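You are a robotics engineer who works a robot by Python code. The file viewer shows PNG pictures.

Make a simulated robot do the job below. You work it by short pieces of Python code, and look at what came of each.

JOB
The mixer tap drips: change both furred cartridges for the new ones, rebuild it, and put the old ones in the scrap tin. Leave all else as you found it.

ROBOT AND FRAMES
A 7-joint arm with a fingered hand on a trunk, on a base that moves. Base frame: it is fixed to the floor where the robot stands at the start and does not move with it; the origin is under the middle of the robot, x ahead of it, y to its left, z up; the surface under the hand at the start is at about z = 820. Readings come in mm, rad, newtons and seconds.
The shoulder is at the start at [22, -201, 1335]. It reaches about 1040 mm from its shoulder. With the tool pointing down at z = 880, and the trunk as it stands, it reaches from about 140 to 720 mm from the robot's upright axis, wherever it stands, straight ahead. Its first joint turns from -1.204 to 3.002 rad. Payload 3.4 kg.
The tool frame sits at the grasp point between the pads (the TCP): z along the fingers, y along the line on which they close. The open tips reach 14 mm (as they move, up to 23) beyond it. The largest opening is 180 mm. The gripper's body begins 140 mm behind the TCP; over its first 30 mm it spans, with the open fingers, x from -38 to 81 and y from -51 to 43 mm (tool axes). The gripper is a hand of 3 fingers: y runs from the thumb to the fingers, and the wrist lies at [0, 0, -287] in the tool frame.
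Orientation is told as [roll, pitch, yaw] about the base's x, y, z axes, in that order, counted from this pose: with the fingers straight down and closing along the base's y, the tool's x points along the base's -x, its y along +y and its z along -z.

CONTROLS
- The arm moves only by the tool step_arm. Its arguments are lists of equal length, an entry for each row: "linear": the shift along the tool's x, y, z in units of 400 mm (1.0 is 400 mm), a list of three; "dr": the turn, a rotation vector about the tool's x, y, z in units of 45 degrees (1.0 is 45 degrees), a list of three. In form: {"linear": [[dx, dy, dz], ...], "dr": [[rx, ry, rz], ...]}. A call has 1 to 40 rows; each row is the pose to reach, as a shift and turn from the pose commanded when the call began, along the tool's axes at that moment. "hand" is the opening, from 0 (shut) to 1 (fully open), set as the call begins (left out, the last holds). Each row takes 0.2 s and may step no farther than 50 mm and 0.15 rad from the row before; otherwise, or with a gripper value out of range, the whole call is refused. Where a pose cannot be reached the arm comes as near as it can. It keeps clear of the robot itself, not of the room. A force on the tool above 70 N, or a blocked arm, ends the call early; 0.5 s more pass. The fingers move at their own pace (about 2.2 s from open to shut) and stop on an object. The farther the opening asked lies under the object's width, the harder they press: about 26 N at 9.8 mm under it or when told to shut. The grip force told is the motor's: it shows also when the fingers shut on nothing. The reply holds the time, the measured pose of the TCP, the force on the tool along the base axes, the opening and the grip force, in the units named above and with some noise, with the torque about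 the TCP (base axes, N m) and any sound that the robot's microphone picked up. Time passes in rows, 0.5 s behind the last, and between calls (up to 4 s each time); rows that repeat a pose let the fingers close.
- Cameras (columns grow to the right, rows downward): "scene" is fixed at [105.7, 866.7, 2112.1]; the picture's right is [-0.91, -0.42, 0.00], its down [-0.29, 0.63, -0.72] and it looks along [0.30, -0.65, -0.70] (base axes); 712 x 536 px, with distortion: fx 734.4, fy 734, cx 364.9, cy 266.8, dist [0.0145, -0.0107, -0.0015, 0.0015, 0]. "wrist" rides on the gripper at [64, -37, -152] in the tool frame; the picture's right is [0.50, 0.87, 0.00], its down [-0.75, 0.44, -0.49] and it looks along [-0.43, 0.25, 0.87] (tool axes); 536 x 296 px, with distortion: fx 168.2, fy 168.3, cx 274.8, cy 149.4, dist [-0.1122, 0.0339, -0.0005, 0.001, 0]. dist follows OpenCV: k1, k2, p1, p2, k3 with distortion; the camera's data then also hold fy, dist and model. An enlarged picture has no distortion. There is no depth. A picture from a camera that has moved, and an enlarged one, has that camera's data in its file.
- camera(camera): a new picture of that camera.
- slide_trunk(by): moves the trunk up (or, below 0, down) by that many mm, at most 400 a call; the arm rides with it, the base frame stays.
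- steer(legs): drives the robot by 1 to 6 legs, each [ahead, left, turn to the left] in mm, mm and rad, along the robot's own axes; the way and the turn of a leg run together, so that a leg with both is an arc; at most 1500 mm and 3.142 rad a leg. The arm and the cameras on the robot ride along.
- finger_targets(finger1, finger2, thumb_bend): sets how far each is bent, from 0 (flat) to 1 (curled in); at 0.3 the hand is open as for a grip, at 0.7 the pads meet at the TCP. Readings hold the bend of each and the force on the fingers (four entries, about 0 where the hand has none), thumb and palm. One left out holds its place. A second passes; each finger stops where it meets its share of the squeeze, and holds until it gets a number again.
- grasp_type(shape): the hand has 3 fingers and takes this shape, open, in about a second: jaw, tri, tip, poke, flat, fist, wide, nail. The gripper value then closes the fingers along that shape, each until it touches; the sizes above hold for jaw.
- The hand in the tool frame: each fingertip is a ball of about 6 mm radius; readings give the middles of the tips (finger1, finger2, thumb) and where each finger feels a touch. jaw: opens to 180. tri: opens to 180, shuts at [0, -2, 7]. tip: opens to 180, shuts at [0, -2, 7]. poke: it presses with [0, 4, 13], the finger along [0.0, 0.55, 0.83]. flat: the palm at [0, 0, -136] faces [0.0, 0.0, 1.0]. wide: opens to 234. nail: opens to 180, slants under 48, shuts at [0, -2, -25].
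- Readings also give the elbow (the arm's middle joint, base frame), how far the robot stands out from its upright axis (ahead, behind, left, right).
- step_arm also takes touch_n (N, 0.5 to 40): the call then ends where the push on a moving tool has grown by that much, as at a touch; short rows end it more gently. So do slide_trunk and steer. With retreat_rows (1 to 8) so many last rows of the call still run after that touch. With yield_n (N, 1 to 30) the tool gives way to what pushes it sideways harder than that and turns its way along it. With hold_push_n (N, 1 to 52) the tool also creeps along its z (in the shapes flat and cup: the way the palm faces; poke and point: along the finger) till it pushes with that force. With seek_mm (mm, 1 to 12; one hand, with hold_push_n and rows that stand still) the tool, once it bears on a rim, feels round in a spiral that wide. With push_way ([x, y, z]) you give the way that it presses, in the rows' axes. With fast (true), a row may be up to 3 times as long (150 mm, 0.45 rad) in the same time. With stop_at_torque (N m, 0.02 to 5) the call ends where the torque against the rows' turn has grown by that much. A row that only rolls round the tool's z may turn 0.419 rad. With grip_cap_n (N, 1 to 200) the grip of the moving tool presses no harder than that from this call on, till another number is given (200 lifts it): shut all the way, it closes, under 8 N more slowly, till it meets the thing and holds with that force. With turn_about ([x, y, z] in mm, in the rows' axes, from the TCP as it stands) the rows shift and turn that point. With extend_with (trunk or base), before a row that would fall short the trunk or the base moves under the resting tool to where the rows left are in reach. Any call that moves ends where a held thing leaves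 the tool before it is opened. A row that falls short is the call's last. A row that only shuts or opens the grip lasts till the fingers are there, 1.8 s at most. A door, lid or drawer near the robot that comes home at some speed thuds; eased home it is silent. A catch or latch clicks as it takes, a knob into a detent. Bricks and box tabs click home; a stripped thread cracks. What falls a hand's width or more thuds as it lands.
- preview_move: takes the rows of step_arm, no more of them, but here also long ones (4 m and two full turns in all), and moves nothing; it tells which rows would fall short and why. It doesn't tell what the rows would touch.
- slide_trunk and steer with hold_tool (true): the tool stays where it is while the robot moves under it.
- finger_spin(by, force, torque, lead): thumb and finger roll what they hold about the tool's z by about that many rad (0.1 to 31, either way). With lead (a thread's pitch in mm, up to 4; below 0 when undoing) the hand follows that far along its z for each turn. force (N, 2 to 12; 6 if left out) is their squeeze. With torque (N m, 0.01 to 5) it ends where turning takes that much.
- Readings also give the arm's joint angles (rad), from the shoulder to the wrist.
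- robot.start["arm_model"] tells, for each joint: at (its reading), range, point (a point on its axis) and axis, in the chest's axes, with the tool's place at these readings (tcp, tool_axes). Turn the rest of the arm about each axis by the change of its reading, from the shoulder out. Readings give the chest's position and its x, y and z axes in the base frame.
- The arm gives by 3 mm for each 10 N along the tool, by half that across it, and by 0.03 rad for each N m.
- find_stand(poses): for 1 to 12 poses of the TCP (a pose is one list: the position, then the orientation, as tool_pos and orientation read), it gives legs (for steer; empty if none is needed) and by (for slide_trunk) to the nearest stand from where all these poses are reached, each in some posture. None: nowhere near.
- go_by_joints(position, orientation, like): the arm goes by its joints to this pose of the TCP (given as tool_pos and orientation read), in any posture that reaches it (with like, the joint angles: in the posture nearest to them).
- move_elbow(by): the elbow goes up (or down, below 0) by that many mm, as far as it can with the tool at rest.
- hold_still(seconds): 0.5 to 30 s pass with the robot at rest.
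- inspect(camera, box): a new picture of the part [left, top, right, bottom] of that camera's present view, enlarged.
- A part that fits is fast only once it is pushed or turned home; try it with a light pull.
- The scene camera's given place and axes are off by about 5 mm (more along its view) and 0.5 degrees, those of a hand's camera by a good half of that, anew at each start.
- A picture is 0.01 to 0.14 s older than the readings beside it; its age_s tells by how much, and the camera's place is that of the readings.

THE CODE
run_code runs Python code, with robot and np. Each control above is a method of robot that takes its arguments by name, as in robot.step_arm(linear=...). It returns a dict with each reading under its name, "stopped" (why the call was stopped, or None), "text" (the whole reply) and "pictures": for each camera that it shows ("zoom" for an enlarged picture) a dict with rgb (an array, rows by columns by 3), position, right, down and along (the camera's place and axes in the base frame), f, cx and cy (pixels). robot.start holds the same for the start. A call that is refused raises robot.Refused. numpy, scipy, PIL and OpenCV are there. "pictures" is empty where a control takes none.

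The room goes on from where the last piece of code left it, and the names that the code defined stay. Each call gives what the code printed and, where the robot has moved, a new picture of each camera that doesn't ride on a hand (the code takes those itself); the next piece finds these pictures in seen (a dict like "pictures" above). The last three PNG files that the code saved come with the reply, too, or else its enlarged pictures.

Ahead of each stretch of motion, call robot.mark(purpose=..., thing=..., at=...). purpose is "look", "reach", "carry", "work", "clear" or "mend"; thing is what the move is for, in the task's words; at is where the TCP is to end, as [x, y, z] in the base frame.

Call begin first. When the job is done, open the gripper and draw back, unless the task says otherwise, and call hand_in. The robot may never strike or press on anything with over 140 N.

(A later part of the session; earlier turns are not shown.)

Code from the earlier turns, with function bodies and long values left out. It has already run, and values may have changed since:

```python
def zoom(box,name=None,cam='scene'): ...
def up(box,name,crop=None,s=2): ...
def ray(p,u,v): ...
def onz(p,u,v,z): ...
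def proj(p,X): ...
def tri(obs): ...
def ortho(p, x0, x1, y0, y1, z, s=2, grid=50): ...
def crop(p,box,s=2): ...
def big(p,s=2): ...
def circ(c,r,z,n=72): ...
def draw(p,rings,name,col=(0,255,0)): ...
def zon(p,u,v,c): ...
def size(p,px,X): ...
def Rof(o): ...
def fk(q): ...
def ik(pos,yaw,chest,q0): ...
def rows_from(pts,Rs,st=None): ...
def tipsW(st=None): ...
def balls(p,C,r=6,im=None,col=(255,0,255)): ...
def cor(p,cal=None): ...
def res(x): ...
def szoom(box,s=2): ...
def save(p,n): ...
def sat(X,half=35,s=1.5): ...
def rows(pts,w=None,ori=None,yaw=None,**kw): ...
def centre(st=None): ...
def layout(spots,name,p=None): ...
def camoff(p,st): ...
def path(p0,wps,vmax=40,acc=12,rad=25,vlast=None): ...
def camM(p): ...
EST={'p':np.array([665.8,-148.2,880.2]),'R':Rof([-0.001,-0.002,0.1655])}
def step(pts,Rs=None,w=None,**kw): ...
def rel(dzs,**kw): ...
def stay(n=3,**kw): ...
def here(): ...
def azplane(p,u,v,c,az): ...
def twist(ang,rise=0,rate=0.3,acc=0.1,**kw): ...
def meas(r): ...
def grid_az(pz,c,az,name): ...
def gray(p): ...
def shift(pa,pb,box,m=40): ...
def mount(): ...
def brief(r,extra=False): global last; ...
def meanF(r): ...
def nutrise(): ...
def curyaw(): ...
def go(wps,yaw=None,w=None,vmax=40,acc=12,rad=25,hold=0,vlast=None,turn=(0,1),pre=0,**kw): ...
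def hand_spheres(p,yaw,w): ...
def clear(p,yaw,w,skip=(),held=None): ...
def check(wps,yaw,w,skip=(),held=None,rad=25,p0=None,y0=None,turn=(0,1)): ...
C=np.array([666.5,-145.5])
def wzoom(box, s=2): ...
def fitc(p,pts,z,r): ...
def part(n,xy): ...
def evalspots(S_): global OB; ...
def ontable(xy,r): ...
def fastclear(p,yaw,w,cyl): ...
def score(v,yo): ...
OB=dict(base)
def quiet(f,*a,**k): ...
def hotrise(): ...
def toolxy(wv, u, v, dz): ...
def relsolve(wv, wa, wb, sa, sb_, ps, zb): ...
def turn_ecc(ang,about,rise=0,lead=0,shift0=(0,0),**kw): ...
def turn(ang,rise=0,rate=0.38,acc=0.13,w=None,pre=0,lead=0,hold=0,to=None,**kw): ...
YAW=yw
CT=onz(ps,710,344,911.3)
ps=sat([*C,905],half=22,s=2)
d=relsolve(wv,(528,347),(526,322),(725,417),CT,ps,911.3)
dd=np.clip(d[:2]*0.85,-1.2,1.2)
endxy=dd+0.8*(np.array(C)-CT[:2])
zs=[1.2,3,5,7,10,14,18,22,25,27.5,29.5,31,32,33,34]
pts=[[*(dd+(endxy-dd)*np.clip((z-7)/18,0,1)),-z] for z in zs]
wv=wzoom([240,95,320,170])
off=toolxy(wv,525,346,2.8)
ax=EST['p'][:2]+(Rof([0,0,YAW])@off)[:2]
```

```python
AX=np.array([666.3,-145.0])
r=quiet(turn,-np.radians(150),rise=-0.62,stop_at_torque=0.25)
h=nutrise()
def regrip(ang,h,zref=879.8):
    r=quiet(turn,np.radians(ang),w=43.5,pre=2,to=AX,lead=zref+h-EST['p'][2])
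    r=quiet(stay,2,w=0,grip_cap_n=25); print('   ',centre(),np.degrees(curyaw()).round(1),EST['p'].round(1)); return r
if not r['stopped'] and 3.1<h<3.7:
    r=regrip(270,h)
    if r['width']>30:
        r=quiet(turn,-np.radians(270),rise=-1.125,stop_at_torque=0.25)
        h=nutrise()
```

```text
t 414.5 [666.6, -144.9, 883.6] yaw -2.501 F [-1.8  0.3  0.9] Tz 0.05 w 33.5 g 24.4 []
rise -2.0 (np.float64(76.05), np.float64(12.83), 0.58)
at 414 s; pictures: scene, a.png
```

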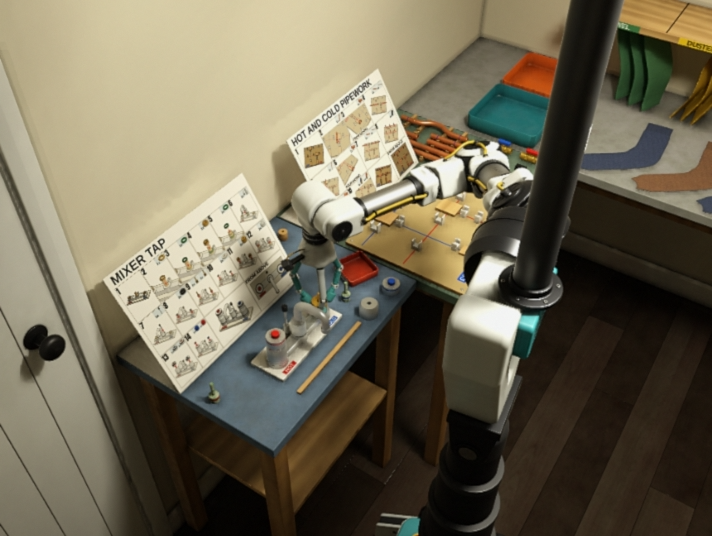

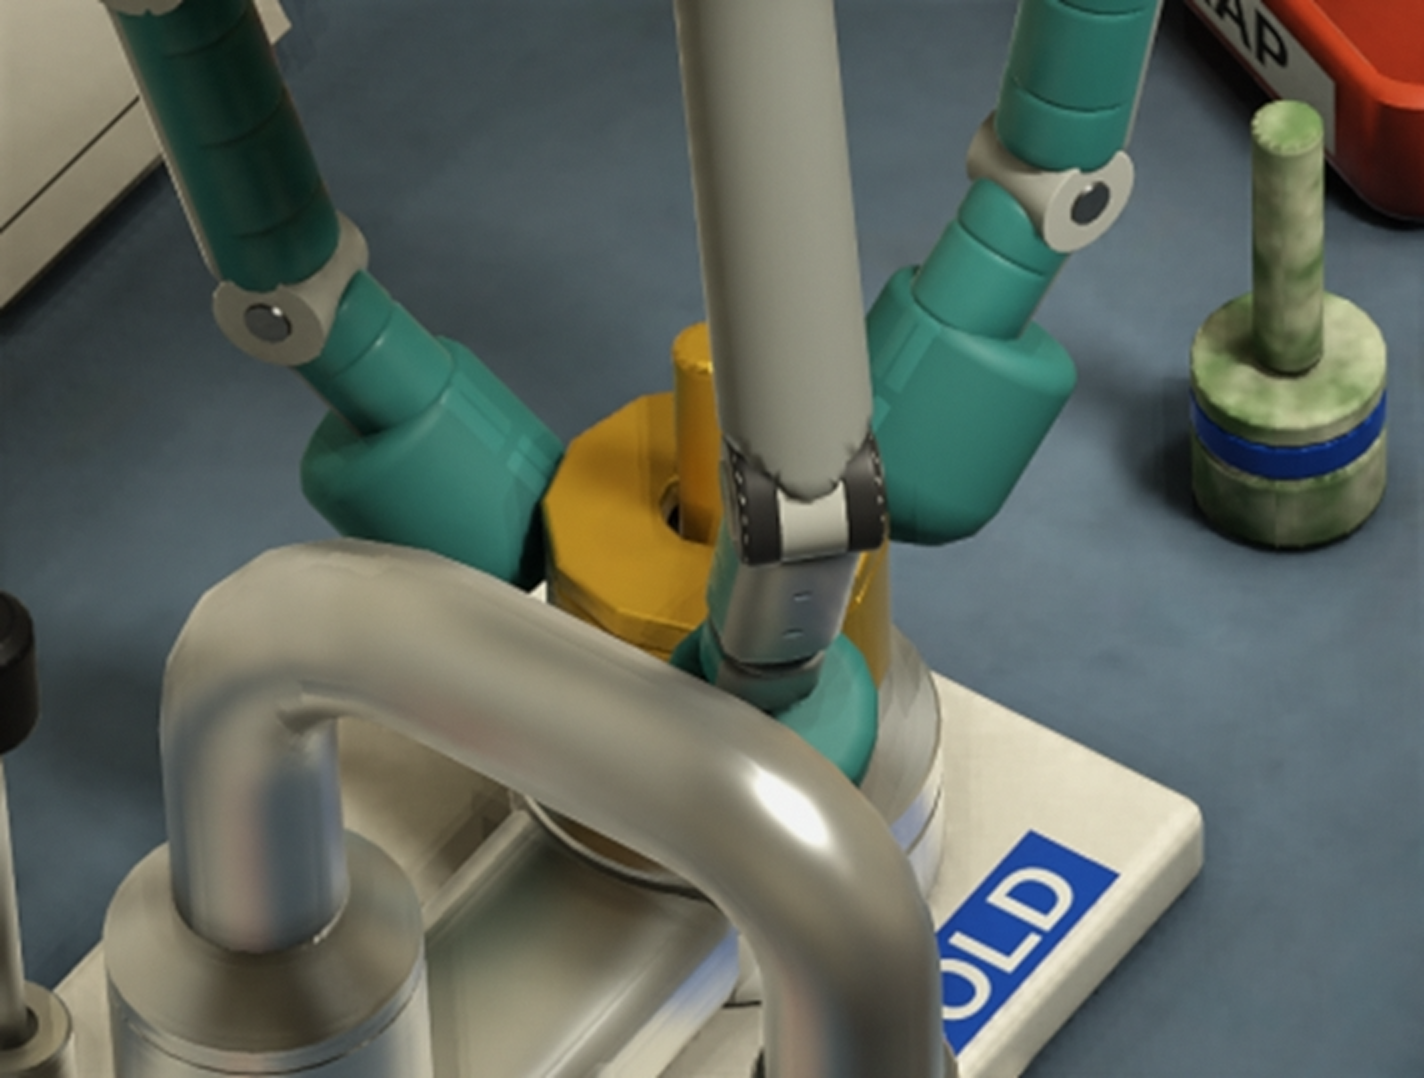

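```python
h=3.4
for k in range(2):
    r=regrip(270,h)
    hm=nutrise()
    if r['stopped'] or r['width']<30 or abs(hm-h)>0.3: print('halt'); break
    r=quiet(turn,-np.radians(270),rise=-1.125,stop_at_torque=0.25)
    h-=1.125
    if r['stopped']: break
print(h)
```

```text
t 419.5 [666.4, -144.7, 883.7] yaw 2.216 F [ 0.1 -0.1  0.2] Tz -0.01 w 43.8 g 0.0 []
  t 420.8 [665.8, -144.3, 882.5] yaw 2.212 F [0.4 0.5 0.3] Tz -0.02 w 33.7 g 17.3 []
    (array([ 666.35, -144.36]), 29.9, 876.1) 126.7 [ 666.2 -145.   883.1]
rise 3.43 (np.float64(0.07), np.float64(-22.03), 0.95)
  t 424.5 [666.8, -145.7, 881.4] yaw -2.499 F [-1.6  0.1 -0.4] Tz 0.06 w 34.0 g 18.0 []
  t 429.3 [666.7, -144.9, 883.8] yaw 2.211 F [ 0.3 -0.4 -0.2] Tz -0.01 w 43.3 g 0.0 []
  t 430.8 [665.9, -143.8, 882.3] yaw 2.211 F [0.3 0.3 0.2] Tz 0.05 w 32.6 g 17.3 []
    (array([ 665.64, -143.68]), 29.7, 875.8) 126.7 [ 666.1 -144.8  882.4]
rise 2.3 (np.float64(0.31), np.float64(-14.8), 0.96)
  t 434.6 [664.9, -144.3, 881.1] yaw -2.502 F [-1.8  0.   0.4] Tz 0.03 w 32.6 g 25.0 []
1.15
at 435 s; pictures: scene, a.png
```

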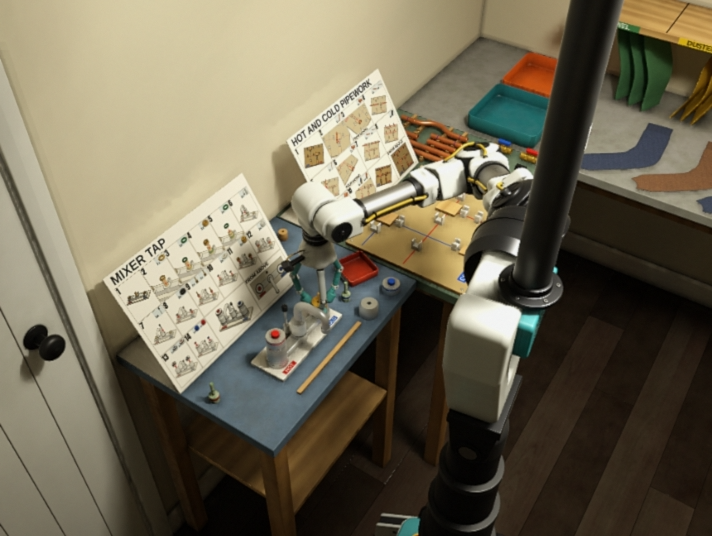

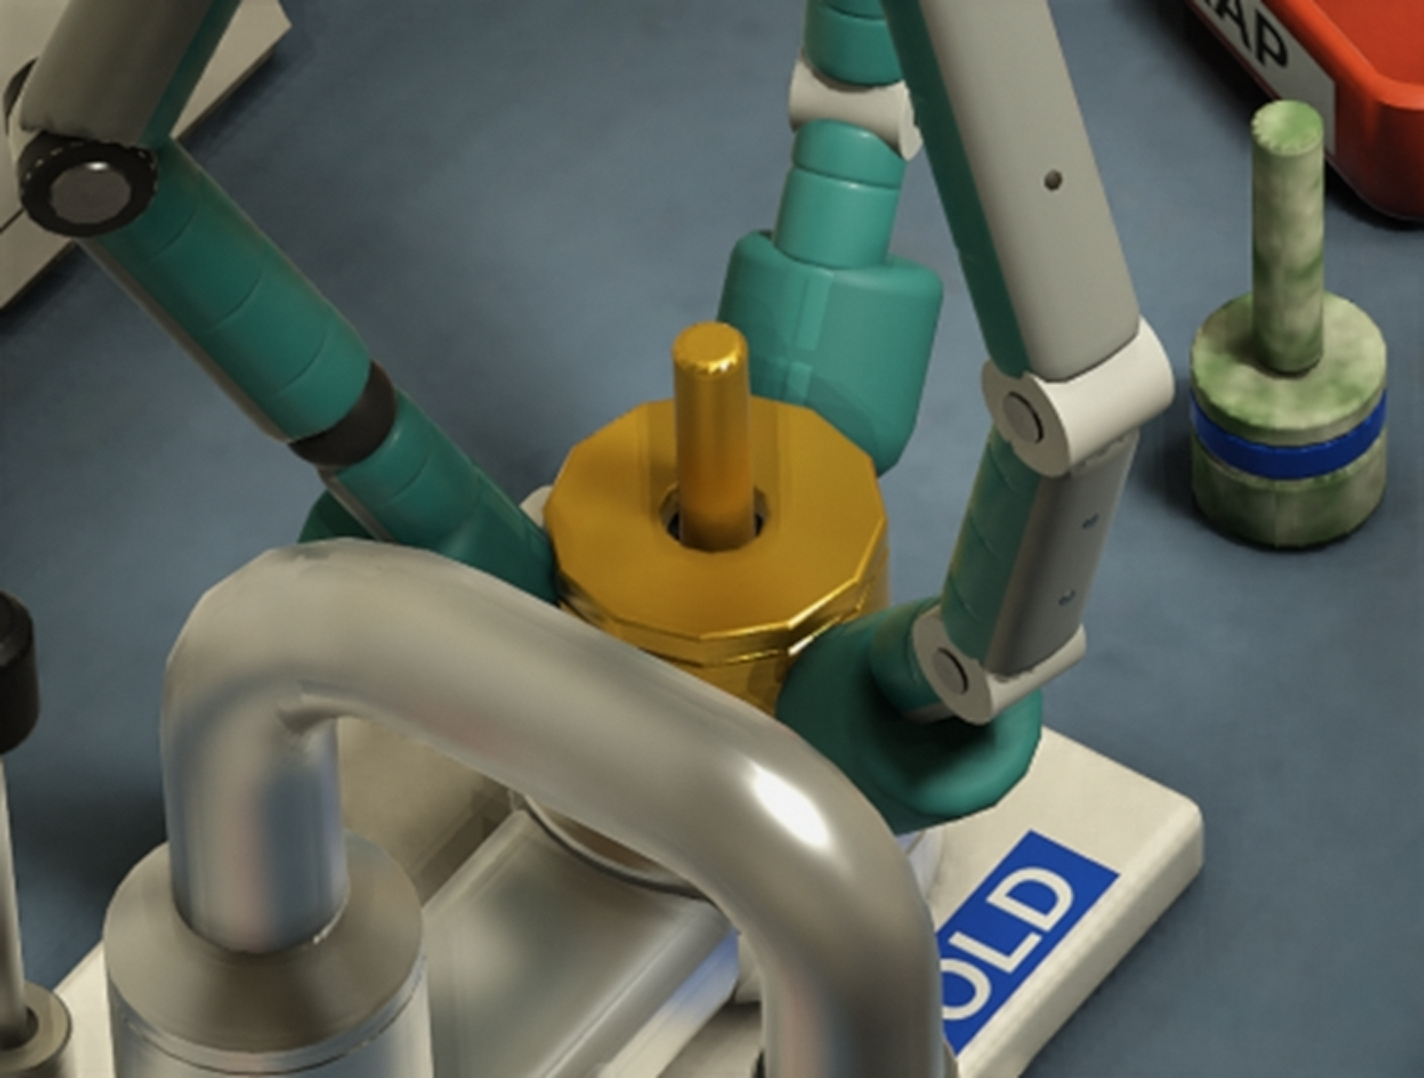

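```python
r=regrip(270,h)
hm=nutrise()
if not r['stopped'] and r['width']>30 and abs(hm-h)<0.3:
    r=quiet(turn,-np.radians(270),rise=-1.125,rate=0.24,acc=0.08,stop_at_torque=0.28)
    print(r['stopped'], np.degrees(curyaw()), r['torque'])
    wv=wzoom([240,95,320,170]); save(wv,'b.png')
```

```text
t 439.6 [666.6, -146.5, 880.7] yaw 2.215 F [ 0.  -0.2  0.3] Tz 0.02 w 42.7 g 0.0 []
  t 441.0 [667.1, -146.2, 880.3] yaw 2.215 F [0.6 0.6 0.1] Tz 0.0 w 31.7 g 17.6 []
    (array([ 665.64, -146.85]), 30.9, 874.1) 126.7 [ 666.6 -145.3  880.7]
rise 1.18 (np.float64(-0.03), np.float64(-7.59), 0.96)
  t 446.3 [666.6, -145.1, 879.6] yaw -2.5 F [1.7 2.4 0.3] Tz 0.05 w 31.7 g 24.9 []
None -143.247884182725 [0.02, -0.03, 0.05]
at 446 s; pictures: scene, a.png, b.png
```

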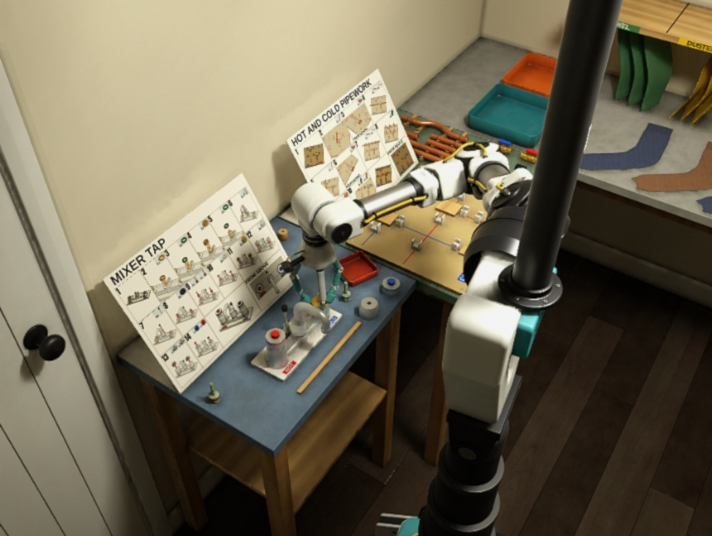

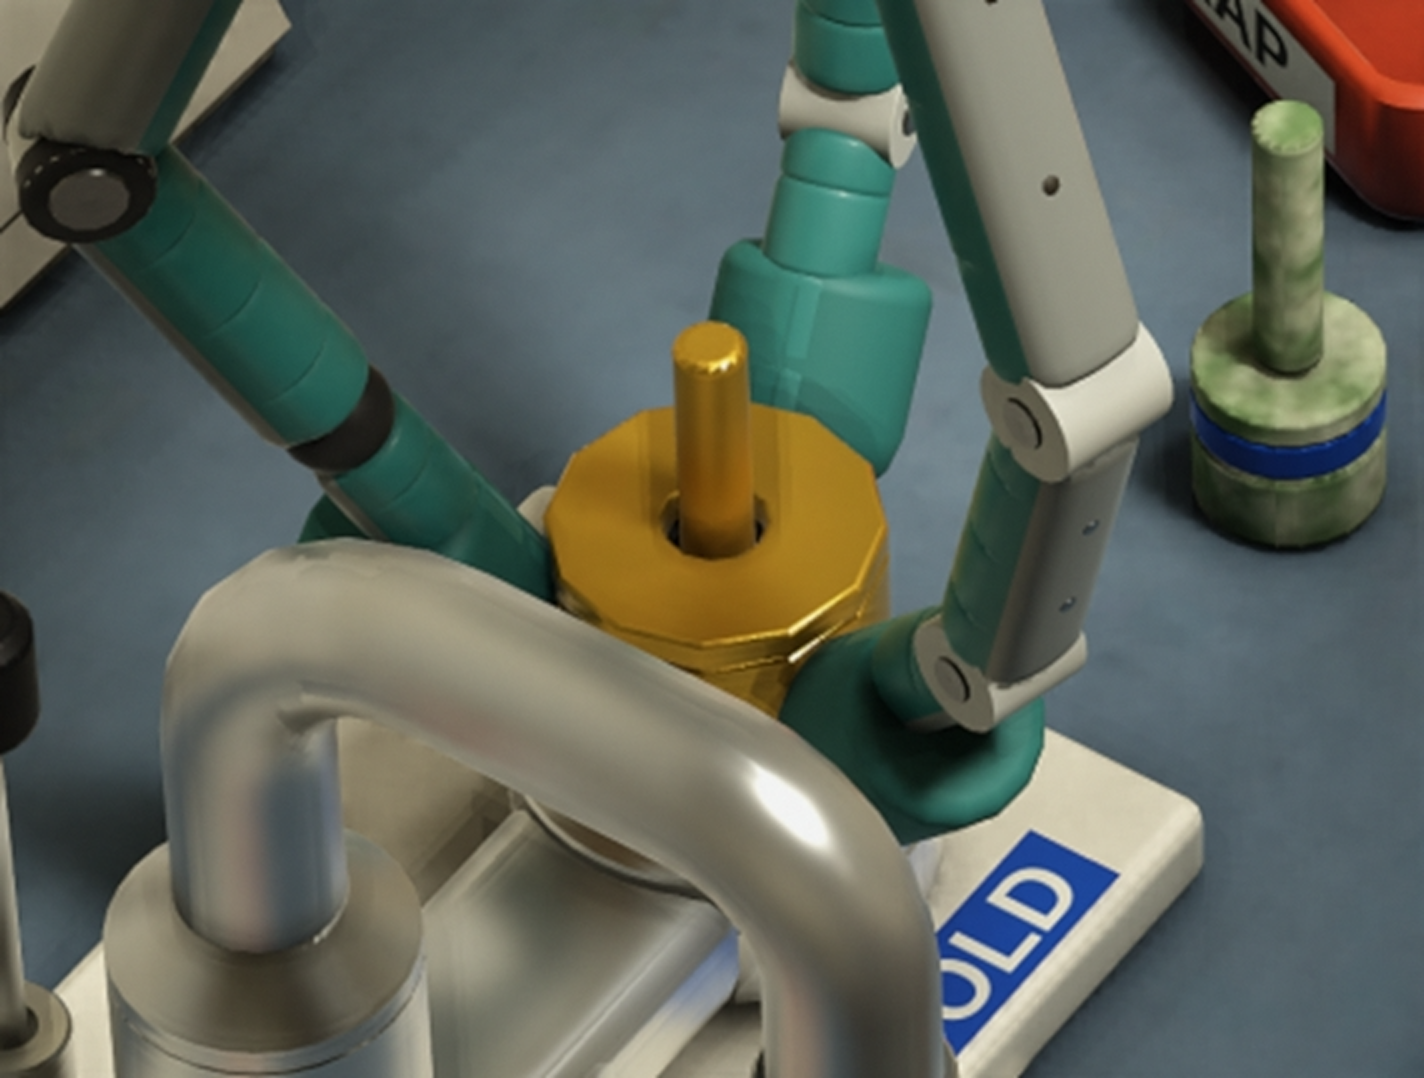

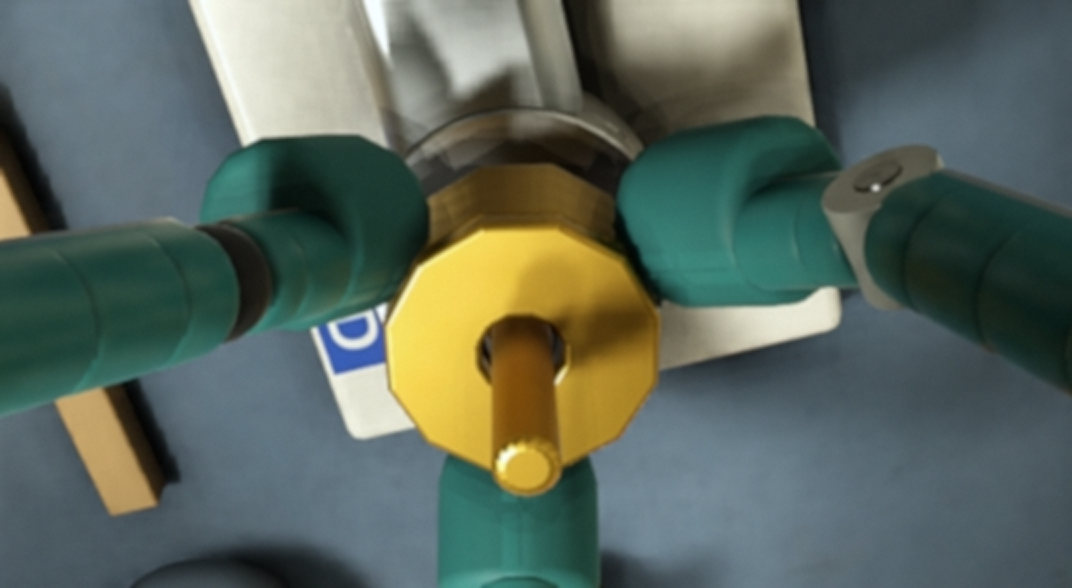

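```python
h=0.05
r=regrip(120,h)
if not r['stopped'] and r['width']>30:
    y0=curyaw()
    r=turn(-np.radians(115),rise=-0.45,rate=0.07,acc=0.04,stop_at_torque=0.35)
    print(r['stopped'], np.degrees(curyaw()-y0), r['torque'])
    wv=wzoom([240,95,320,170]); save(wv,'b.png'); nutrise()
```

```text
t 449.9 [666.5, -145.2, 879.9] yaw -0.406 F [-0.7  0.2 -0.6] Tz 0.0 w 44.1 g 0.1 []
  t 451.3 [665.6, -145.1, 878.7] yaw -0.408 F [-0.3 -0.7 -0.1] Tz 0.01 w 33.9 g 25.6 []
    (array([ 665.25, -145.  ]), 30.4, 872.6) -23.3 [ 666.2 -144.8  879.5]
t 457.2 pos [665.7, -145.3, 878.5] ori [0.007, 0.005, -1.506] | cam [ 667.16 -144.81  878.81] F [-1.2, 0.5, -0.7] T [0.0, -0.05, 0.35] w 33.7 g 25.2
    touch: [[15.5, 9.9, 6.8], [-14.4, 10.0, 7.3], [-0.2, -17.9, 6.5]]
    stopped in row 18: the torque grew by the amount asked; the commanded pose is now the measured one
    tips [[17.4, 10.2, 6.9], [-17.5, 10.4, 6.9], [-0.2, -21.3, 6.0]] ff [23.9, 24.3, 0.0, 0.0, 24.7, 0.0]
    est [ 666.3 -144.9  878.7] J7 0.986
stopped in row 18: the torque grew by the amount asked; the commanded pose is now the measured one -63.026965998726176 [0.0, -0.05, 0.35]
rise -0.18 (np.float64(0.11), np.float64(1.13), 0.93)
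at 457 s; pictures: scene, b.png, a.png
```

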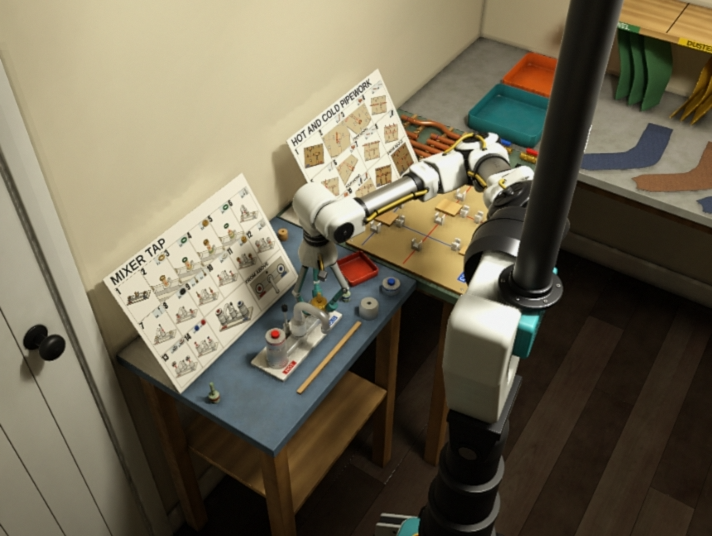

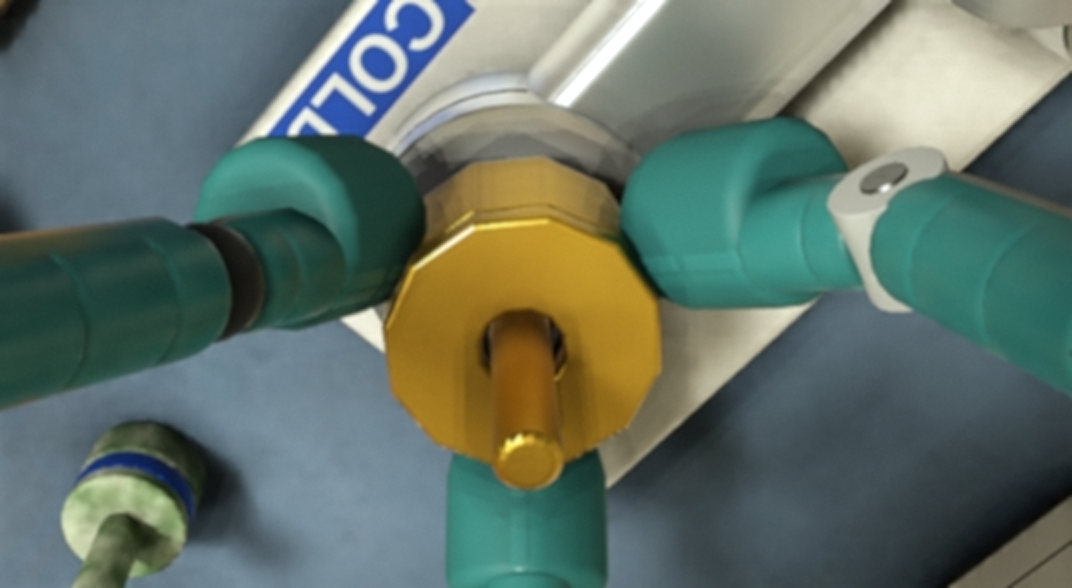

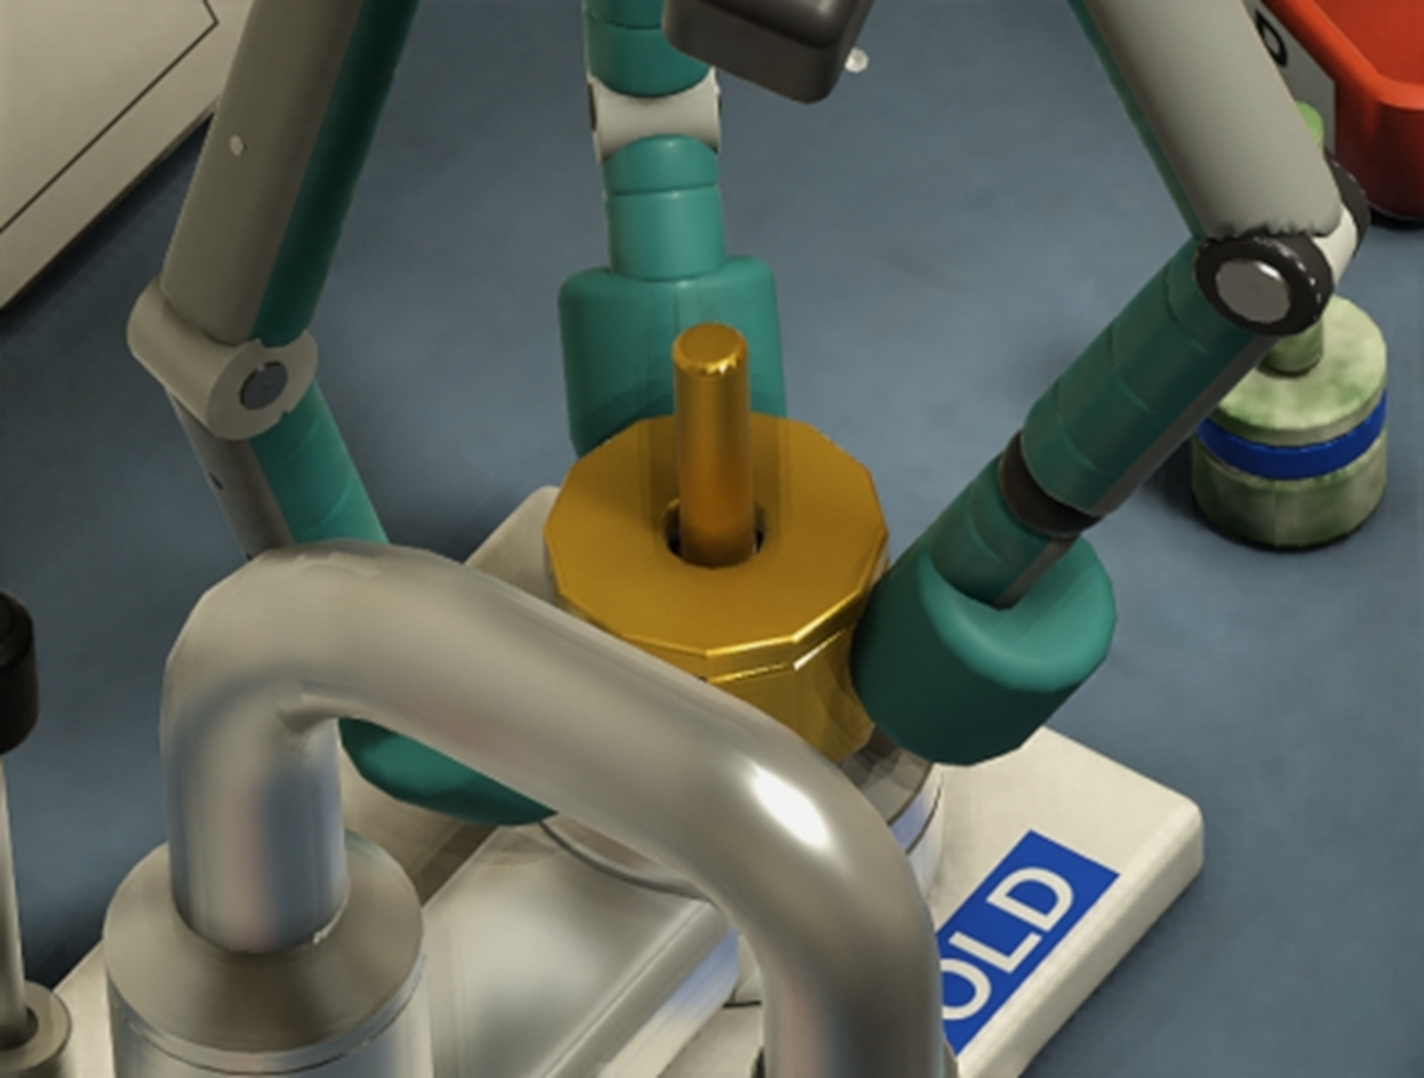

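```python
OB['cold']=[(*C,24,855),(*C,18.5,883.2),(*C,4,911.5)]
pz=sat([562,-258,845],half=32,s=2); draw(pz,[((570,-213),18.7,856),((570,-213),5,856),((552.5,-302.5),21,850),((552.5,-302.5),9,858.5)],'a.png')
for yd in (-103.3,-110,-113.3,-120,6.7):
    y=np.radians(yd); print(yd,clear([570,-213,848],y,56,skip=('c_shroud',)),clear([552.5,-302.5,845],y,56,skip=('c_handle','c_shroud')),clear([*C,879.5],y,56,skip=('cold',)),clear([*C,915],y,56,skip=('cold',)))
check([[*here(),938],[570,-213,938],[570,-213,890]],np.radians(-113.3),44,rad=[18,35],turn=(0,0.5))
```

```text
-103.3 [(12.0, 'stick'), (13.9, 'plate'), (19.4, 'c_handle')] [(25.0, 'tin'), (39.7, 'c_old'), (79.4, 'stick')] [(11.5, 'rod'), (16.8, 'spoutbase'), (27.0, 'spout')] [(18.1, 'rod'), (23.7, 'spoutbase'), (27.3, 'spout')]
-110 [(12.4, 'plate'), (15.0, 'c_handle'), (15.8, 'stick')] [(30.2, 'tin'), (38.7, 'c_old'), (84.0, 'stick')] [(16.9, 'rod'), (22.5, 'spoutbase'), (29.0, 'plate')] [(22.4, 'rod'), (27.8, 'spoutbase'), (33.0, 'spout')]
-113.3 [(12.3, 'plate'), (13.2, 'c_handle'), (17.8, 'stick')] [(31.4, 'tin'), (38.8, 'c_old'), (86.5, 'stick')] [(20.0, 'rod'), (25.3, 'spoutbase'), (29.0, 'plate')] [(24.9, 'rod'), (29.9, 'spoutbase'), (35.8, 'spout')]
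-120 [(10.2, 'c_handle'), (13.0, 'plate'), (21.7, 'stick')] [(26.2, 'tin'), (40.4, 'c_old'), (91.7, 'stick')] [(26.8, 'rod'), (28.6, 'c_old'), (29.0, 'plate')] [(29.6, 'rod'), (34.4, 'spoutbase'), (39.6, 'spout')]
6.7 [(12.3, 'plate'), (13.2, 'c_handle'), (17.8, 'stick')] [(31.4, 'tin'), (38.8, 'c_old'), (86.5, 'stick')] [(20.0, 'rod'), (25.3, 'spoutbase'), (29.0, 'plate')] [(24.9, 'rod'), (29.9, 'spoutbase'), (35.8, 'spout')]
check [(2.4, 'cold', [666.0, -145.0, 880.0]), (8.8, 'spoutbase', [666.0, -145.0, 880.0]), (10.9, 'rod', [666.0, -145.0, 880.0]), (18.7, 'c_shroud', [570.0, -213.0, 890.0])]
at 457 s; pictures: a.png
```

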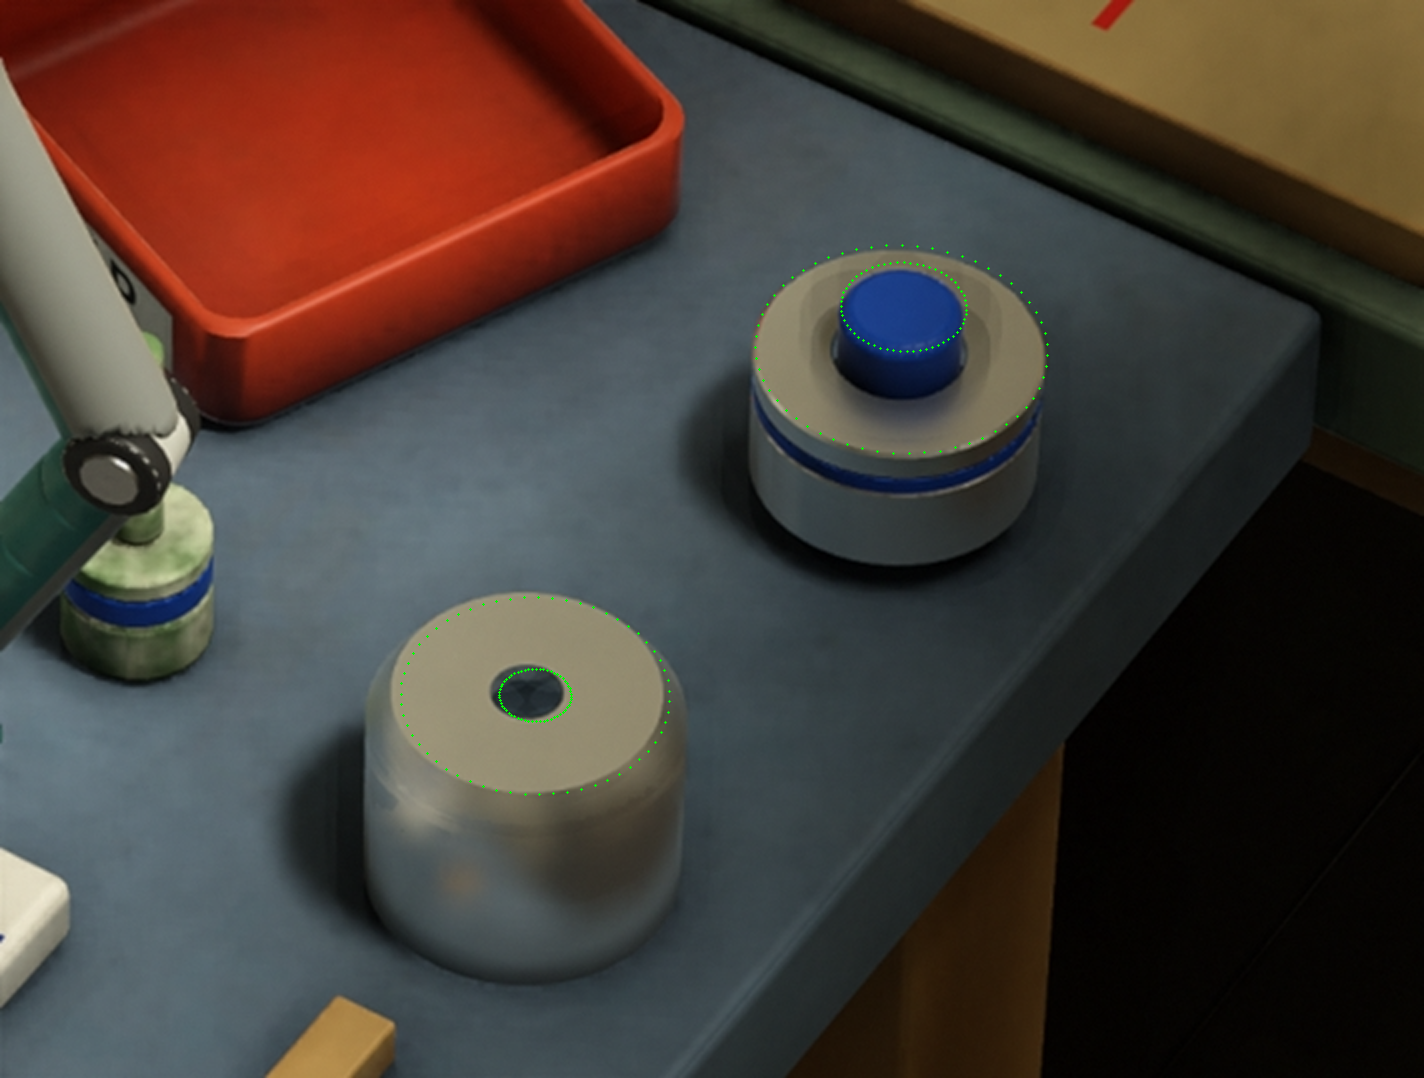

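```python
SC=onz(pz,528,692,856)[:2]; HC=(onz(pz,900,354,850)[:2]+onz(pz,901,310,858.5)[:2])/2; print(SC,HC)
OB['c_shroud']=part('shroud',SC); OB['c_handle']=part('handle',HC)
robot.mark(purpose='clear',thing='cold nut',at=[*here(),879])
r=quiet(stay,2,w=45)
YAW=np.radians(-111)
robot.mark(purpose='reach',thing='cold shroud',at=[*SC,848])
r=go([[*here(),938],[*SC,938],[*SC,888]],rad=[18,35],turn=(0,0.6))
wv=wzoom([240,80,320,160]); draw(wv,[(SC,18.7,856),(SC,5,856)],'b.png')
pz=sat([*C,880],half=25,s=2); save(pz,'a.png'); nutrise()
```

```text
[ 571.1096341  -212.99229069] [ 552.37970194 -301.43871746]
  t 458.7 [665.4, -145.3, 879.1] yaw -1.515 F [-0.7  0.1 -0. ] Tz 0.0 w 45.1 g 0.1 []
t 461.4 pos [570.1, -212.5, 887.5] ori [0.001, 0.007, -1.948] | cam [ 569.25 -212.1   887.46] F [0.1, 0.2, 0.3] T [-0.01, 0.02, 0.0] w 45.3 g 0.1
    tips [[24.8, 14.7, 6.3], [-24.4, 14.7, 6.9], [0.2, -27.6, 6.6]] ff [0.0, 0.1, 0.0, 0.1, 0.1, 0.0]
    est [ 570.6 -212.7  887.8]
rise -0.02 (np.float64(-0.01), np.float64(0.13), 0.91)
at 461 s; pictures: scene, b.png, a.png
```

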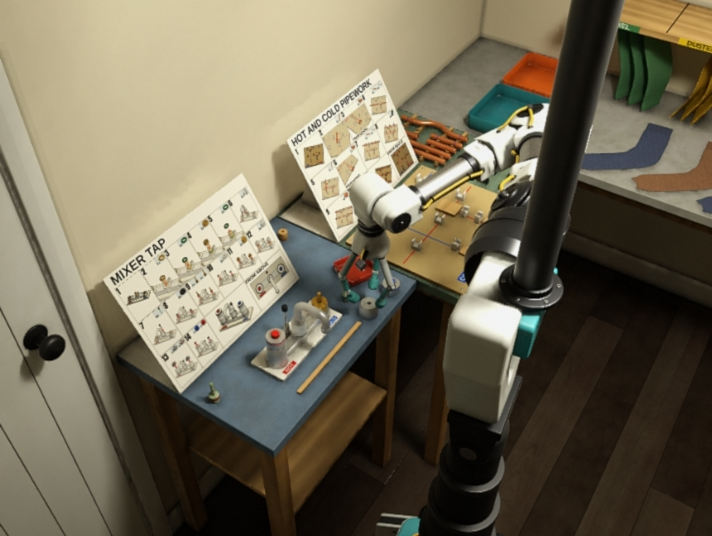

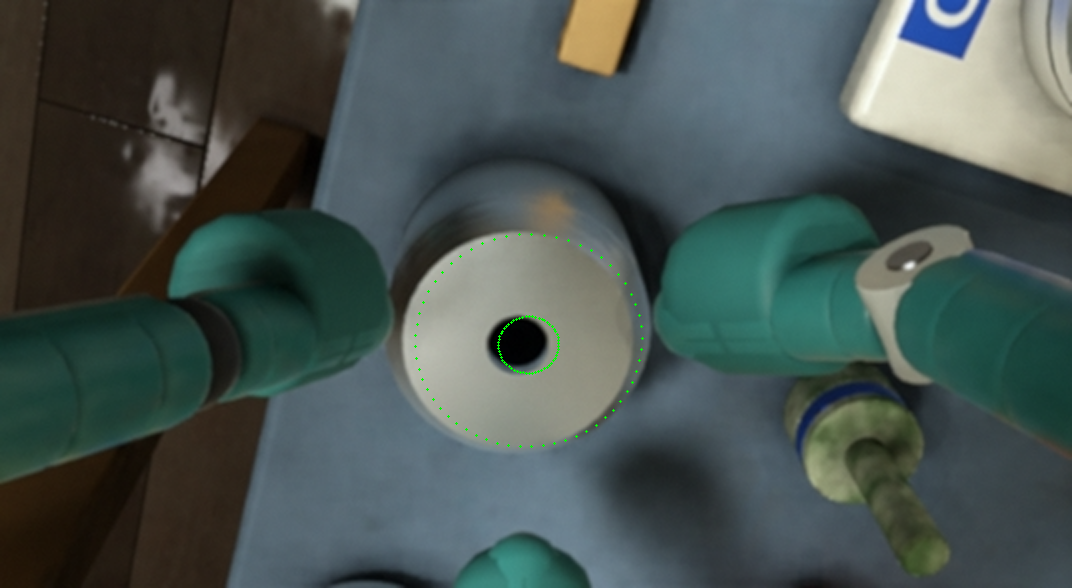

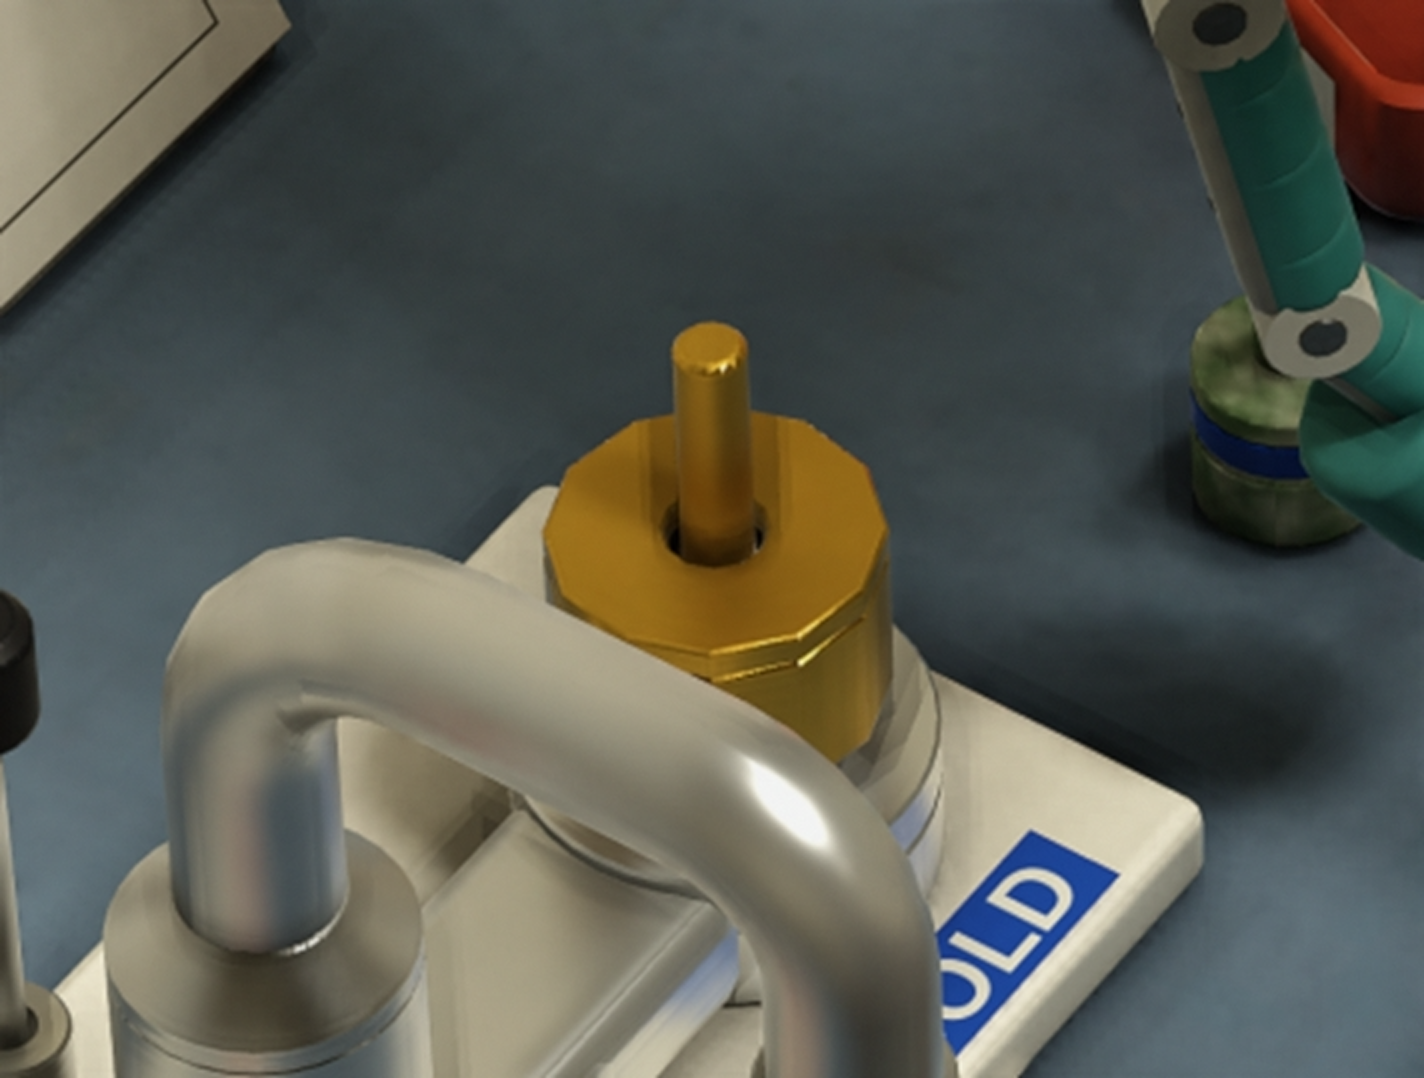

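```python
X=onz(wv,518,342,856); print(X)
SG=0.7*X[:2]+0.3*SC
CT=onz(pz,710,344,911.3); print('stem',CT)
r=go([[*SG,875],[*SG,848]],w=56,vmax=14,acc=5,rad=5)
r=stay(3,w=0,grip_cap_n=15)
zg=EST['p'][2]; print(centre(),zg)
wv0=wzoom([240,95,320,170]); save(wv0,'b.png')
ps0=sat([*SC,850],half=25,s=1.5); save(ps0,'a.png')
```

```text
[ 569.36868753 -212.74703215  856.        ]
stem [ 666.52867056 -146.08015743  911.3       ]
t 463.0 pos [570.1, -212.4, 848.2] ori [0.001, 0.007, -1.948] | cam [ 570.95 -211.6   848.48] F [-0.1, 0.2, -0.4] T [-0.02, 0.0, -0.04] w 56.2 g 0.1
    tips [[30.5, 17.0, 7.2], [-28.7, 16.9, 7.2], [0.0, -33.6, 6.1]] ff [0.1, 0.0, 0.0, 0.0, 0.0, 0.1]
    est [ 570.1 -212.5  848.1]
t 464.6 pos [570.0, -212.5, 847.7] ori [0.001, 0.007, -1.948] | cam [ 570.1  -212.12  848.42] F [0.5, 0.2, 0.8] T [-0.01, -0.03, 0.01] w 41.4 g 14.9
    mean force: [-0.28, 0.35, -0.1]
    touch: [[18.9, 11.2, 7.3], [-18.3, 12.3, 6.4], [-0.4, -21.1, 5.4]]
    tips [[21.9, 13.3, 6.9], [-22.2, 13.5, 5.9], [0.0, -24.1, 6.3]] ff [13.2, 13.3, 0.0, 0.0, 14.1, 0.0]
    est [ 570.1 -212.5  848.1]
(array([ 571.  , -213.07]), 38.5, 841.3) 848.09835
at 465 s; pictures: scene, b.png, a.png
```

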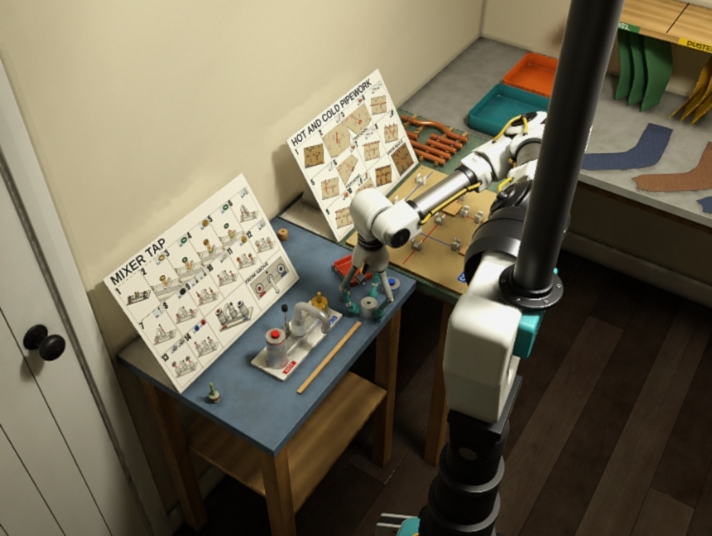

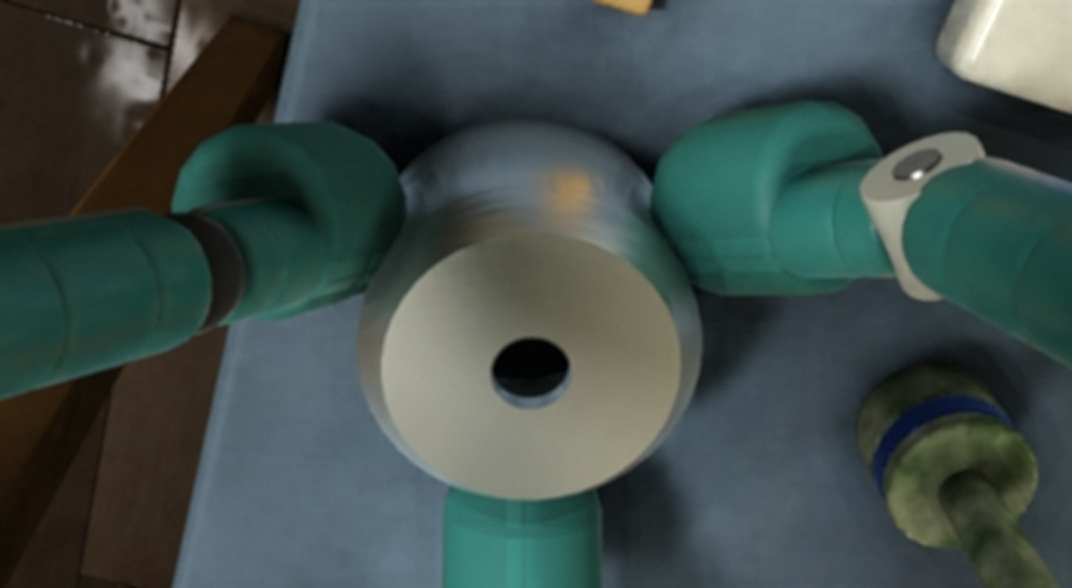

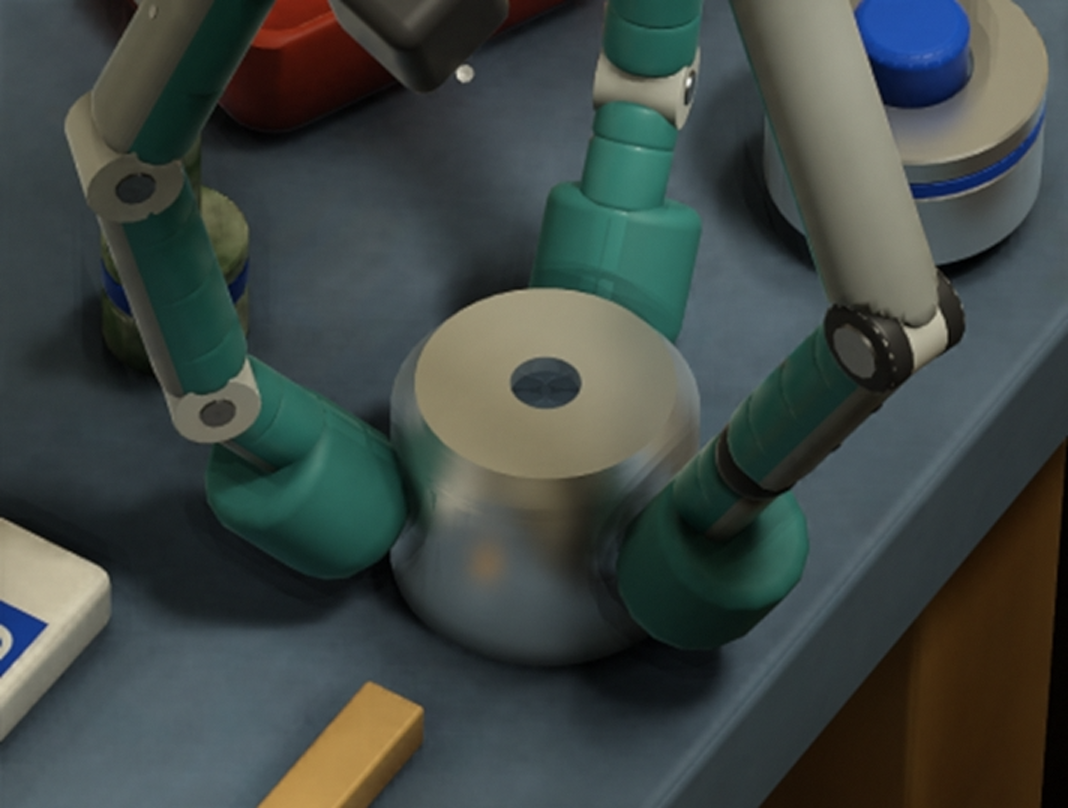

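```python
off=toolxy(wv0,531,373,8); print('off',off)
tgt=CT[:2]-(Rof([0,0,YAW])@off)[:2]; print(tgt)
OB.pop('c_shroud',None)
wp=[[*here(),952],[*tgt,952],[*tgt,913]]
check(wp,YAW,42,rad=[40,12],held=(22.5,26))
robot.mark(purpose='carry',thing='cold shroud',at=[*tgt,880.5])
r=go(wp,rad=[40,12],vmax=30,acc=9,vlast=(26,8),hold=1)
wv=wzoom([240,95,320,170]); save(wv,'b.png')
ps=sat([*C,905],half=22,s=2); draw(ps,[(CT[:2],4,911.3)],'a.png')
```

```text
off [-1.17114894  1.25773376 -8.        ]
[ 665.77417719 -144.53606424]
check [(3.8, 'cold', [666.0, -145.0, 913.0]), (13.9, 'stick', [570.0, -212.0, 850.0]), (18.3, 'plate', [570.0, -212.0, 850.0]), (19.5, 'c_handle', [570.0, -212.0, 850.0])]
t 468.2 pos [666.9, -144.7, 913.7] ori [0.005, 0.0, -1.94] | cam [ 666.62 -145.21  913.47] F [0.3, -0.6, -0.8] T [-0.01, -0.01, 0.06] w 41.0 g 14.6
    touch: [[18.7, 11.1, 6.7], [-18.9, 10.9, 6.1], [0.1, -21.5, 6.5]]
    tips [[21.9, 13.3, 6.9], [-22.2, 13.5, 5.9], [0.0, -24.1, 6.3]] ff [13.0, 13.6, 0.0, 0.1, 14.1, 0.1]
    est [ 666.1 -144.7  913.2]
at 468 s; pictures: scene, b.png, a.png
```

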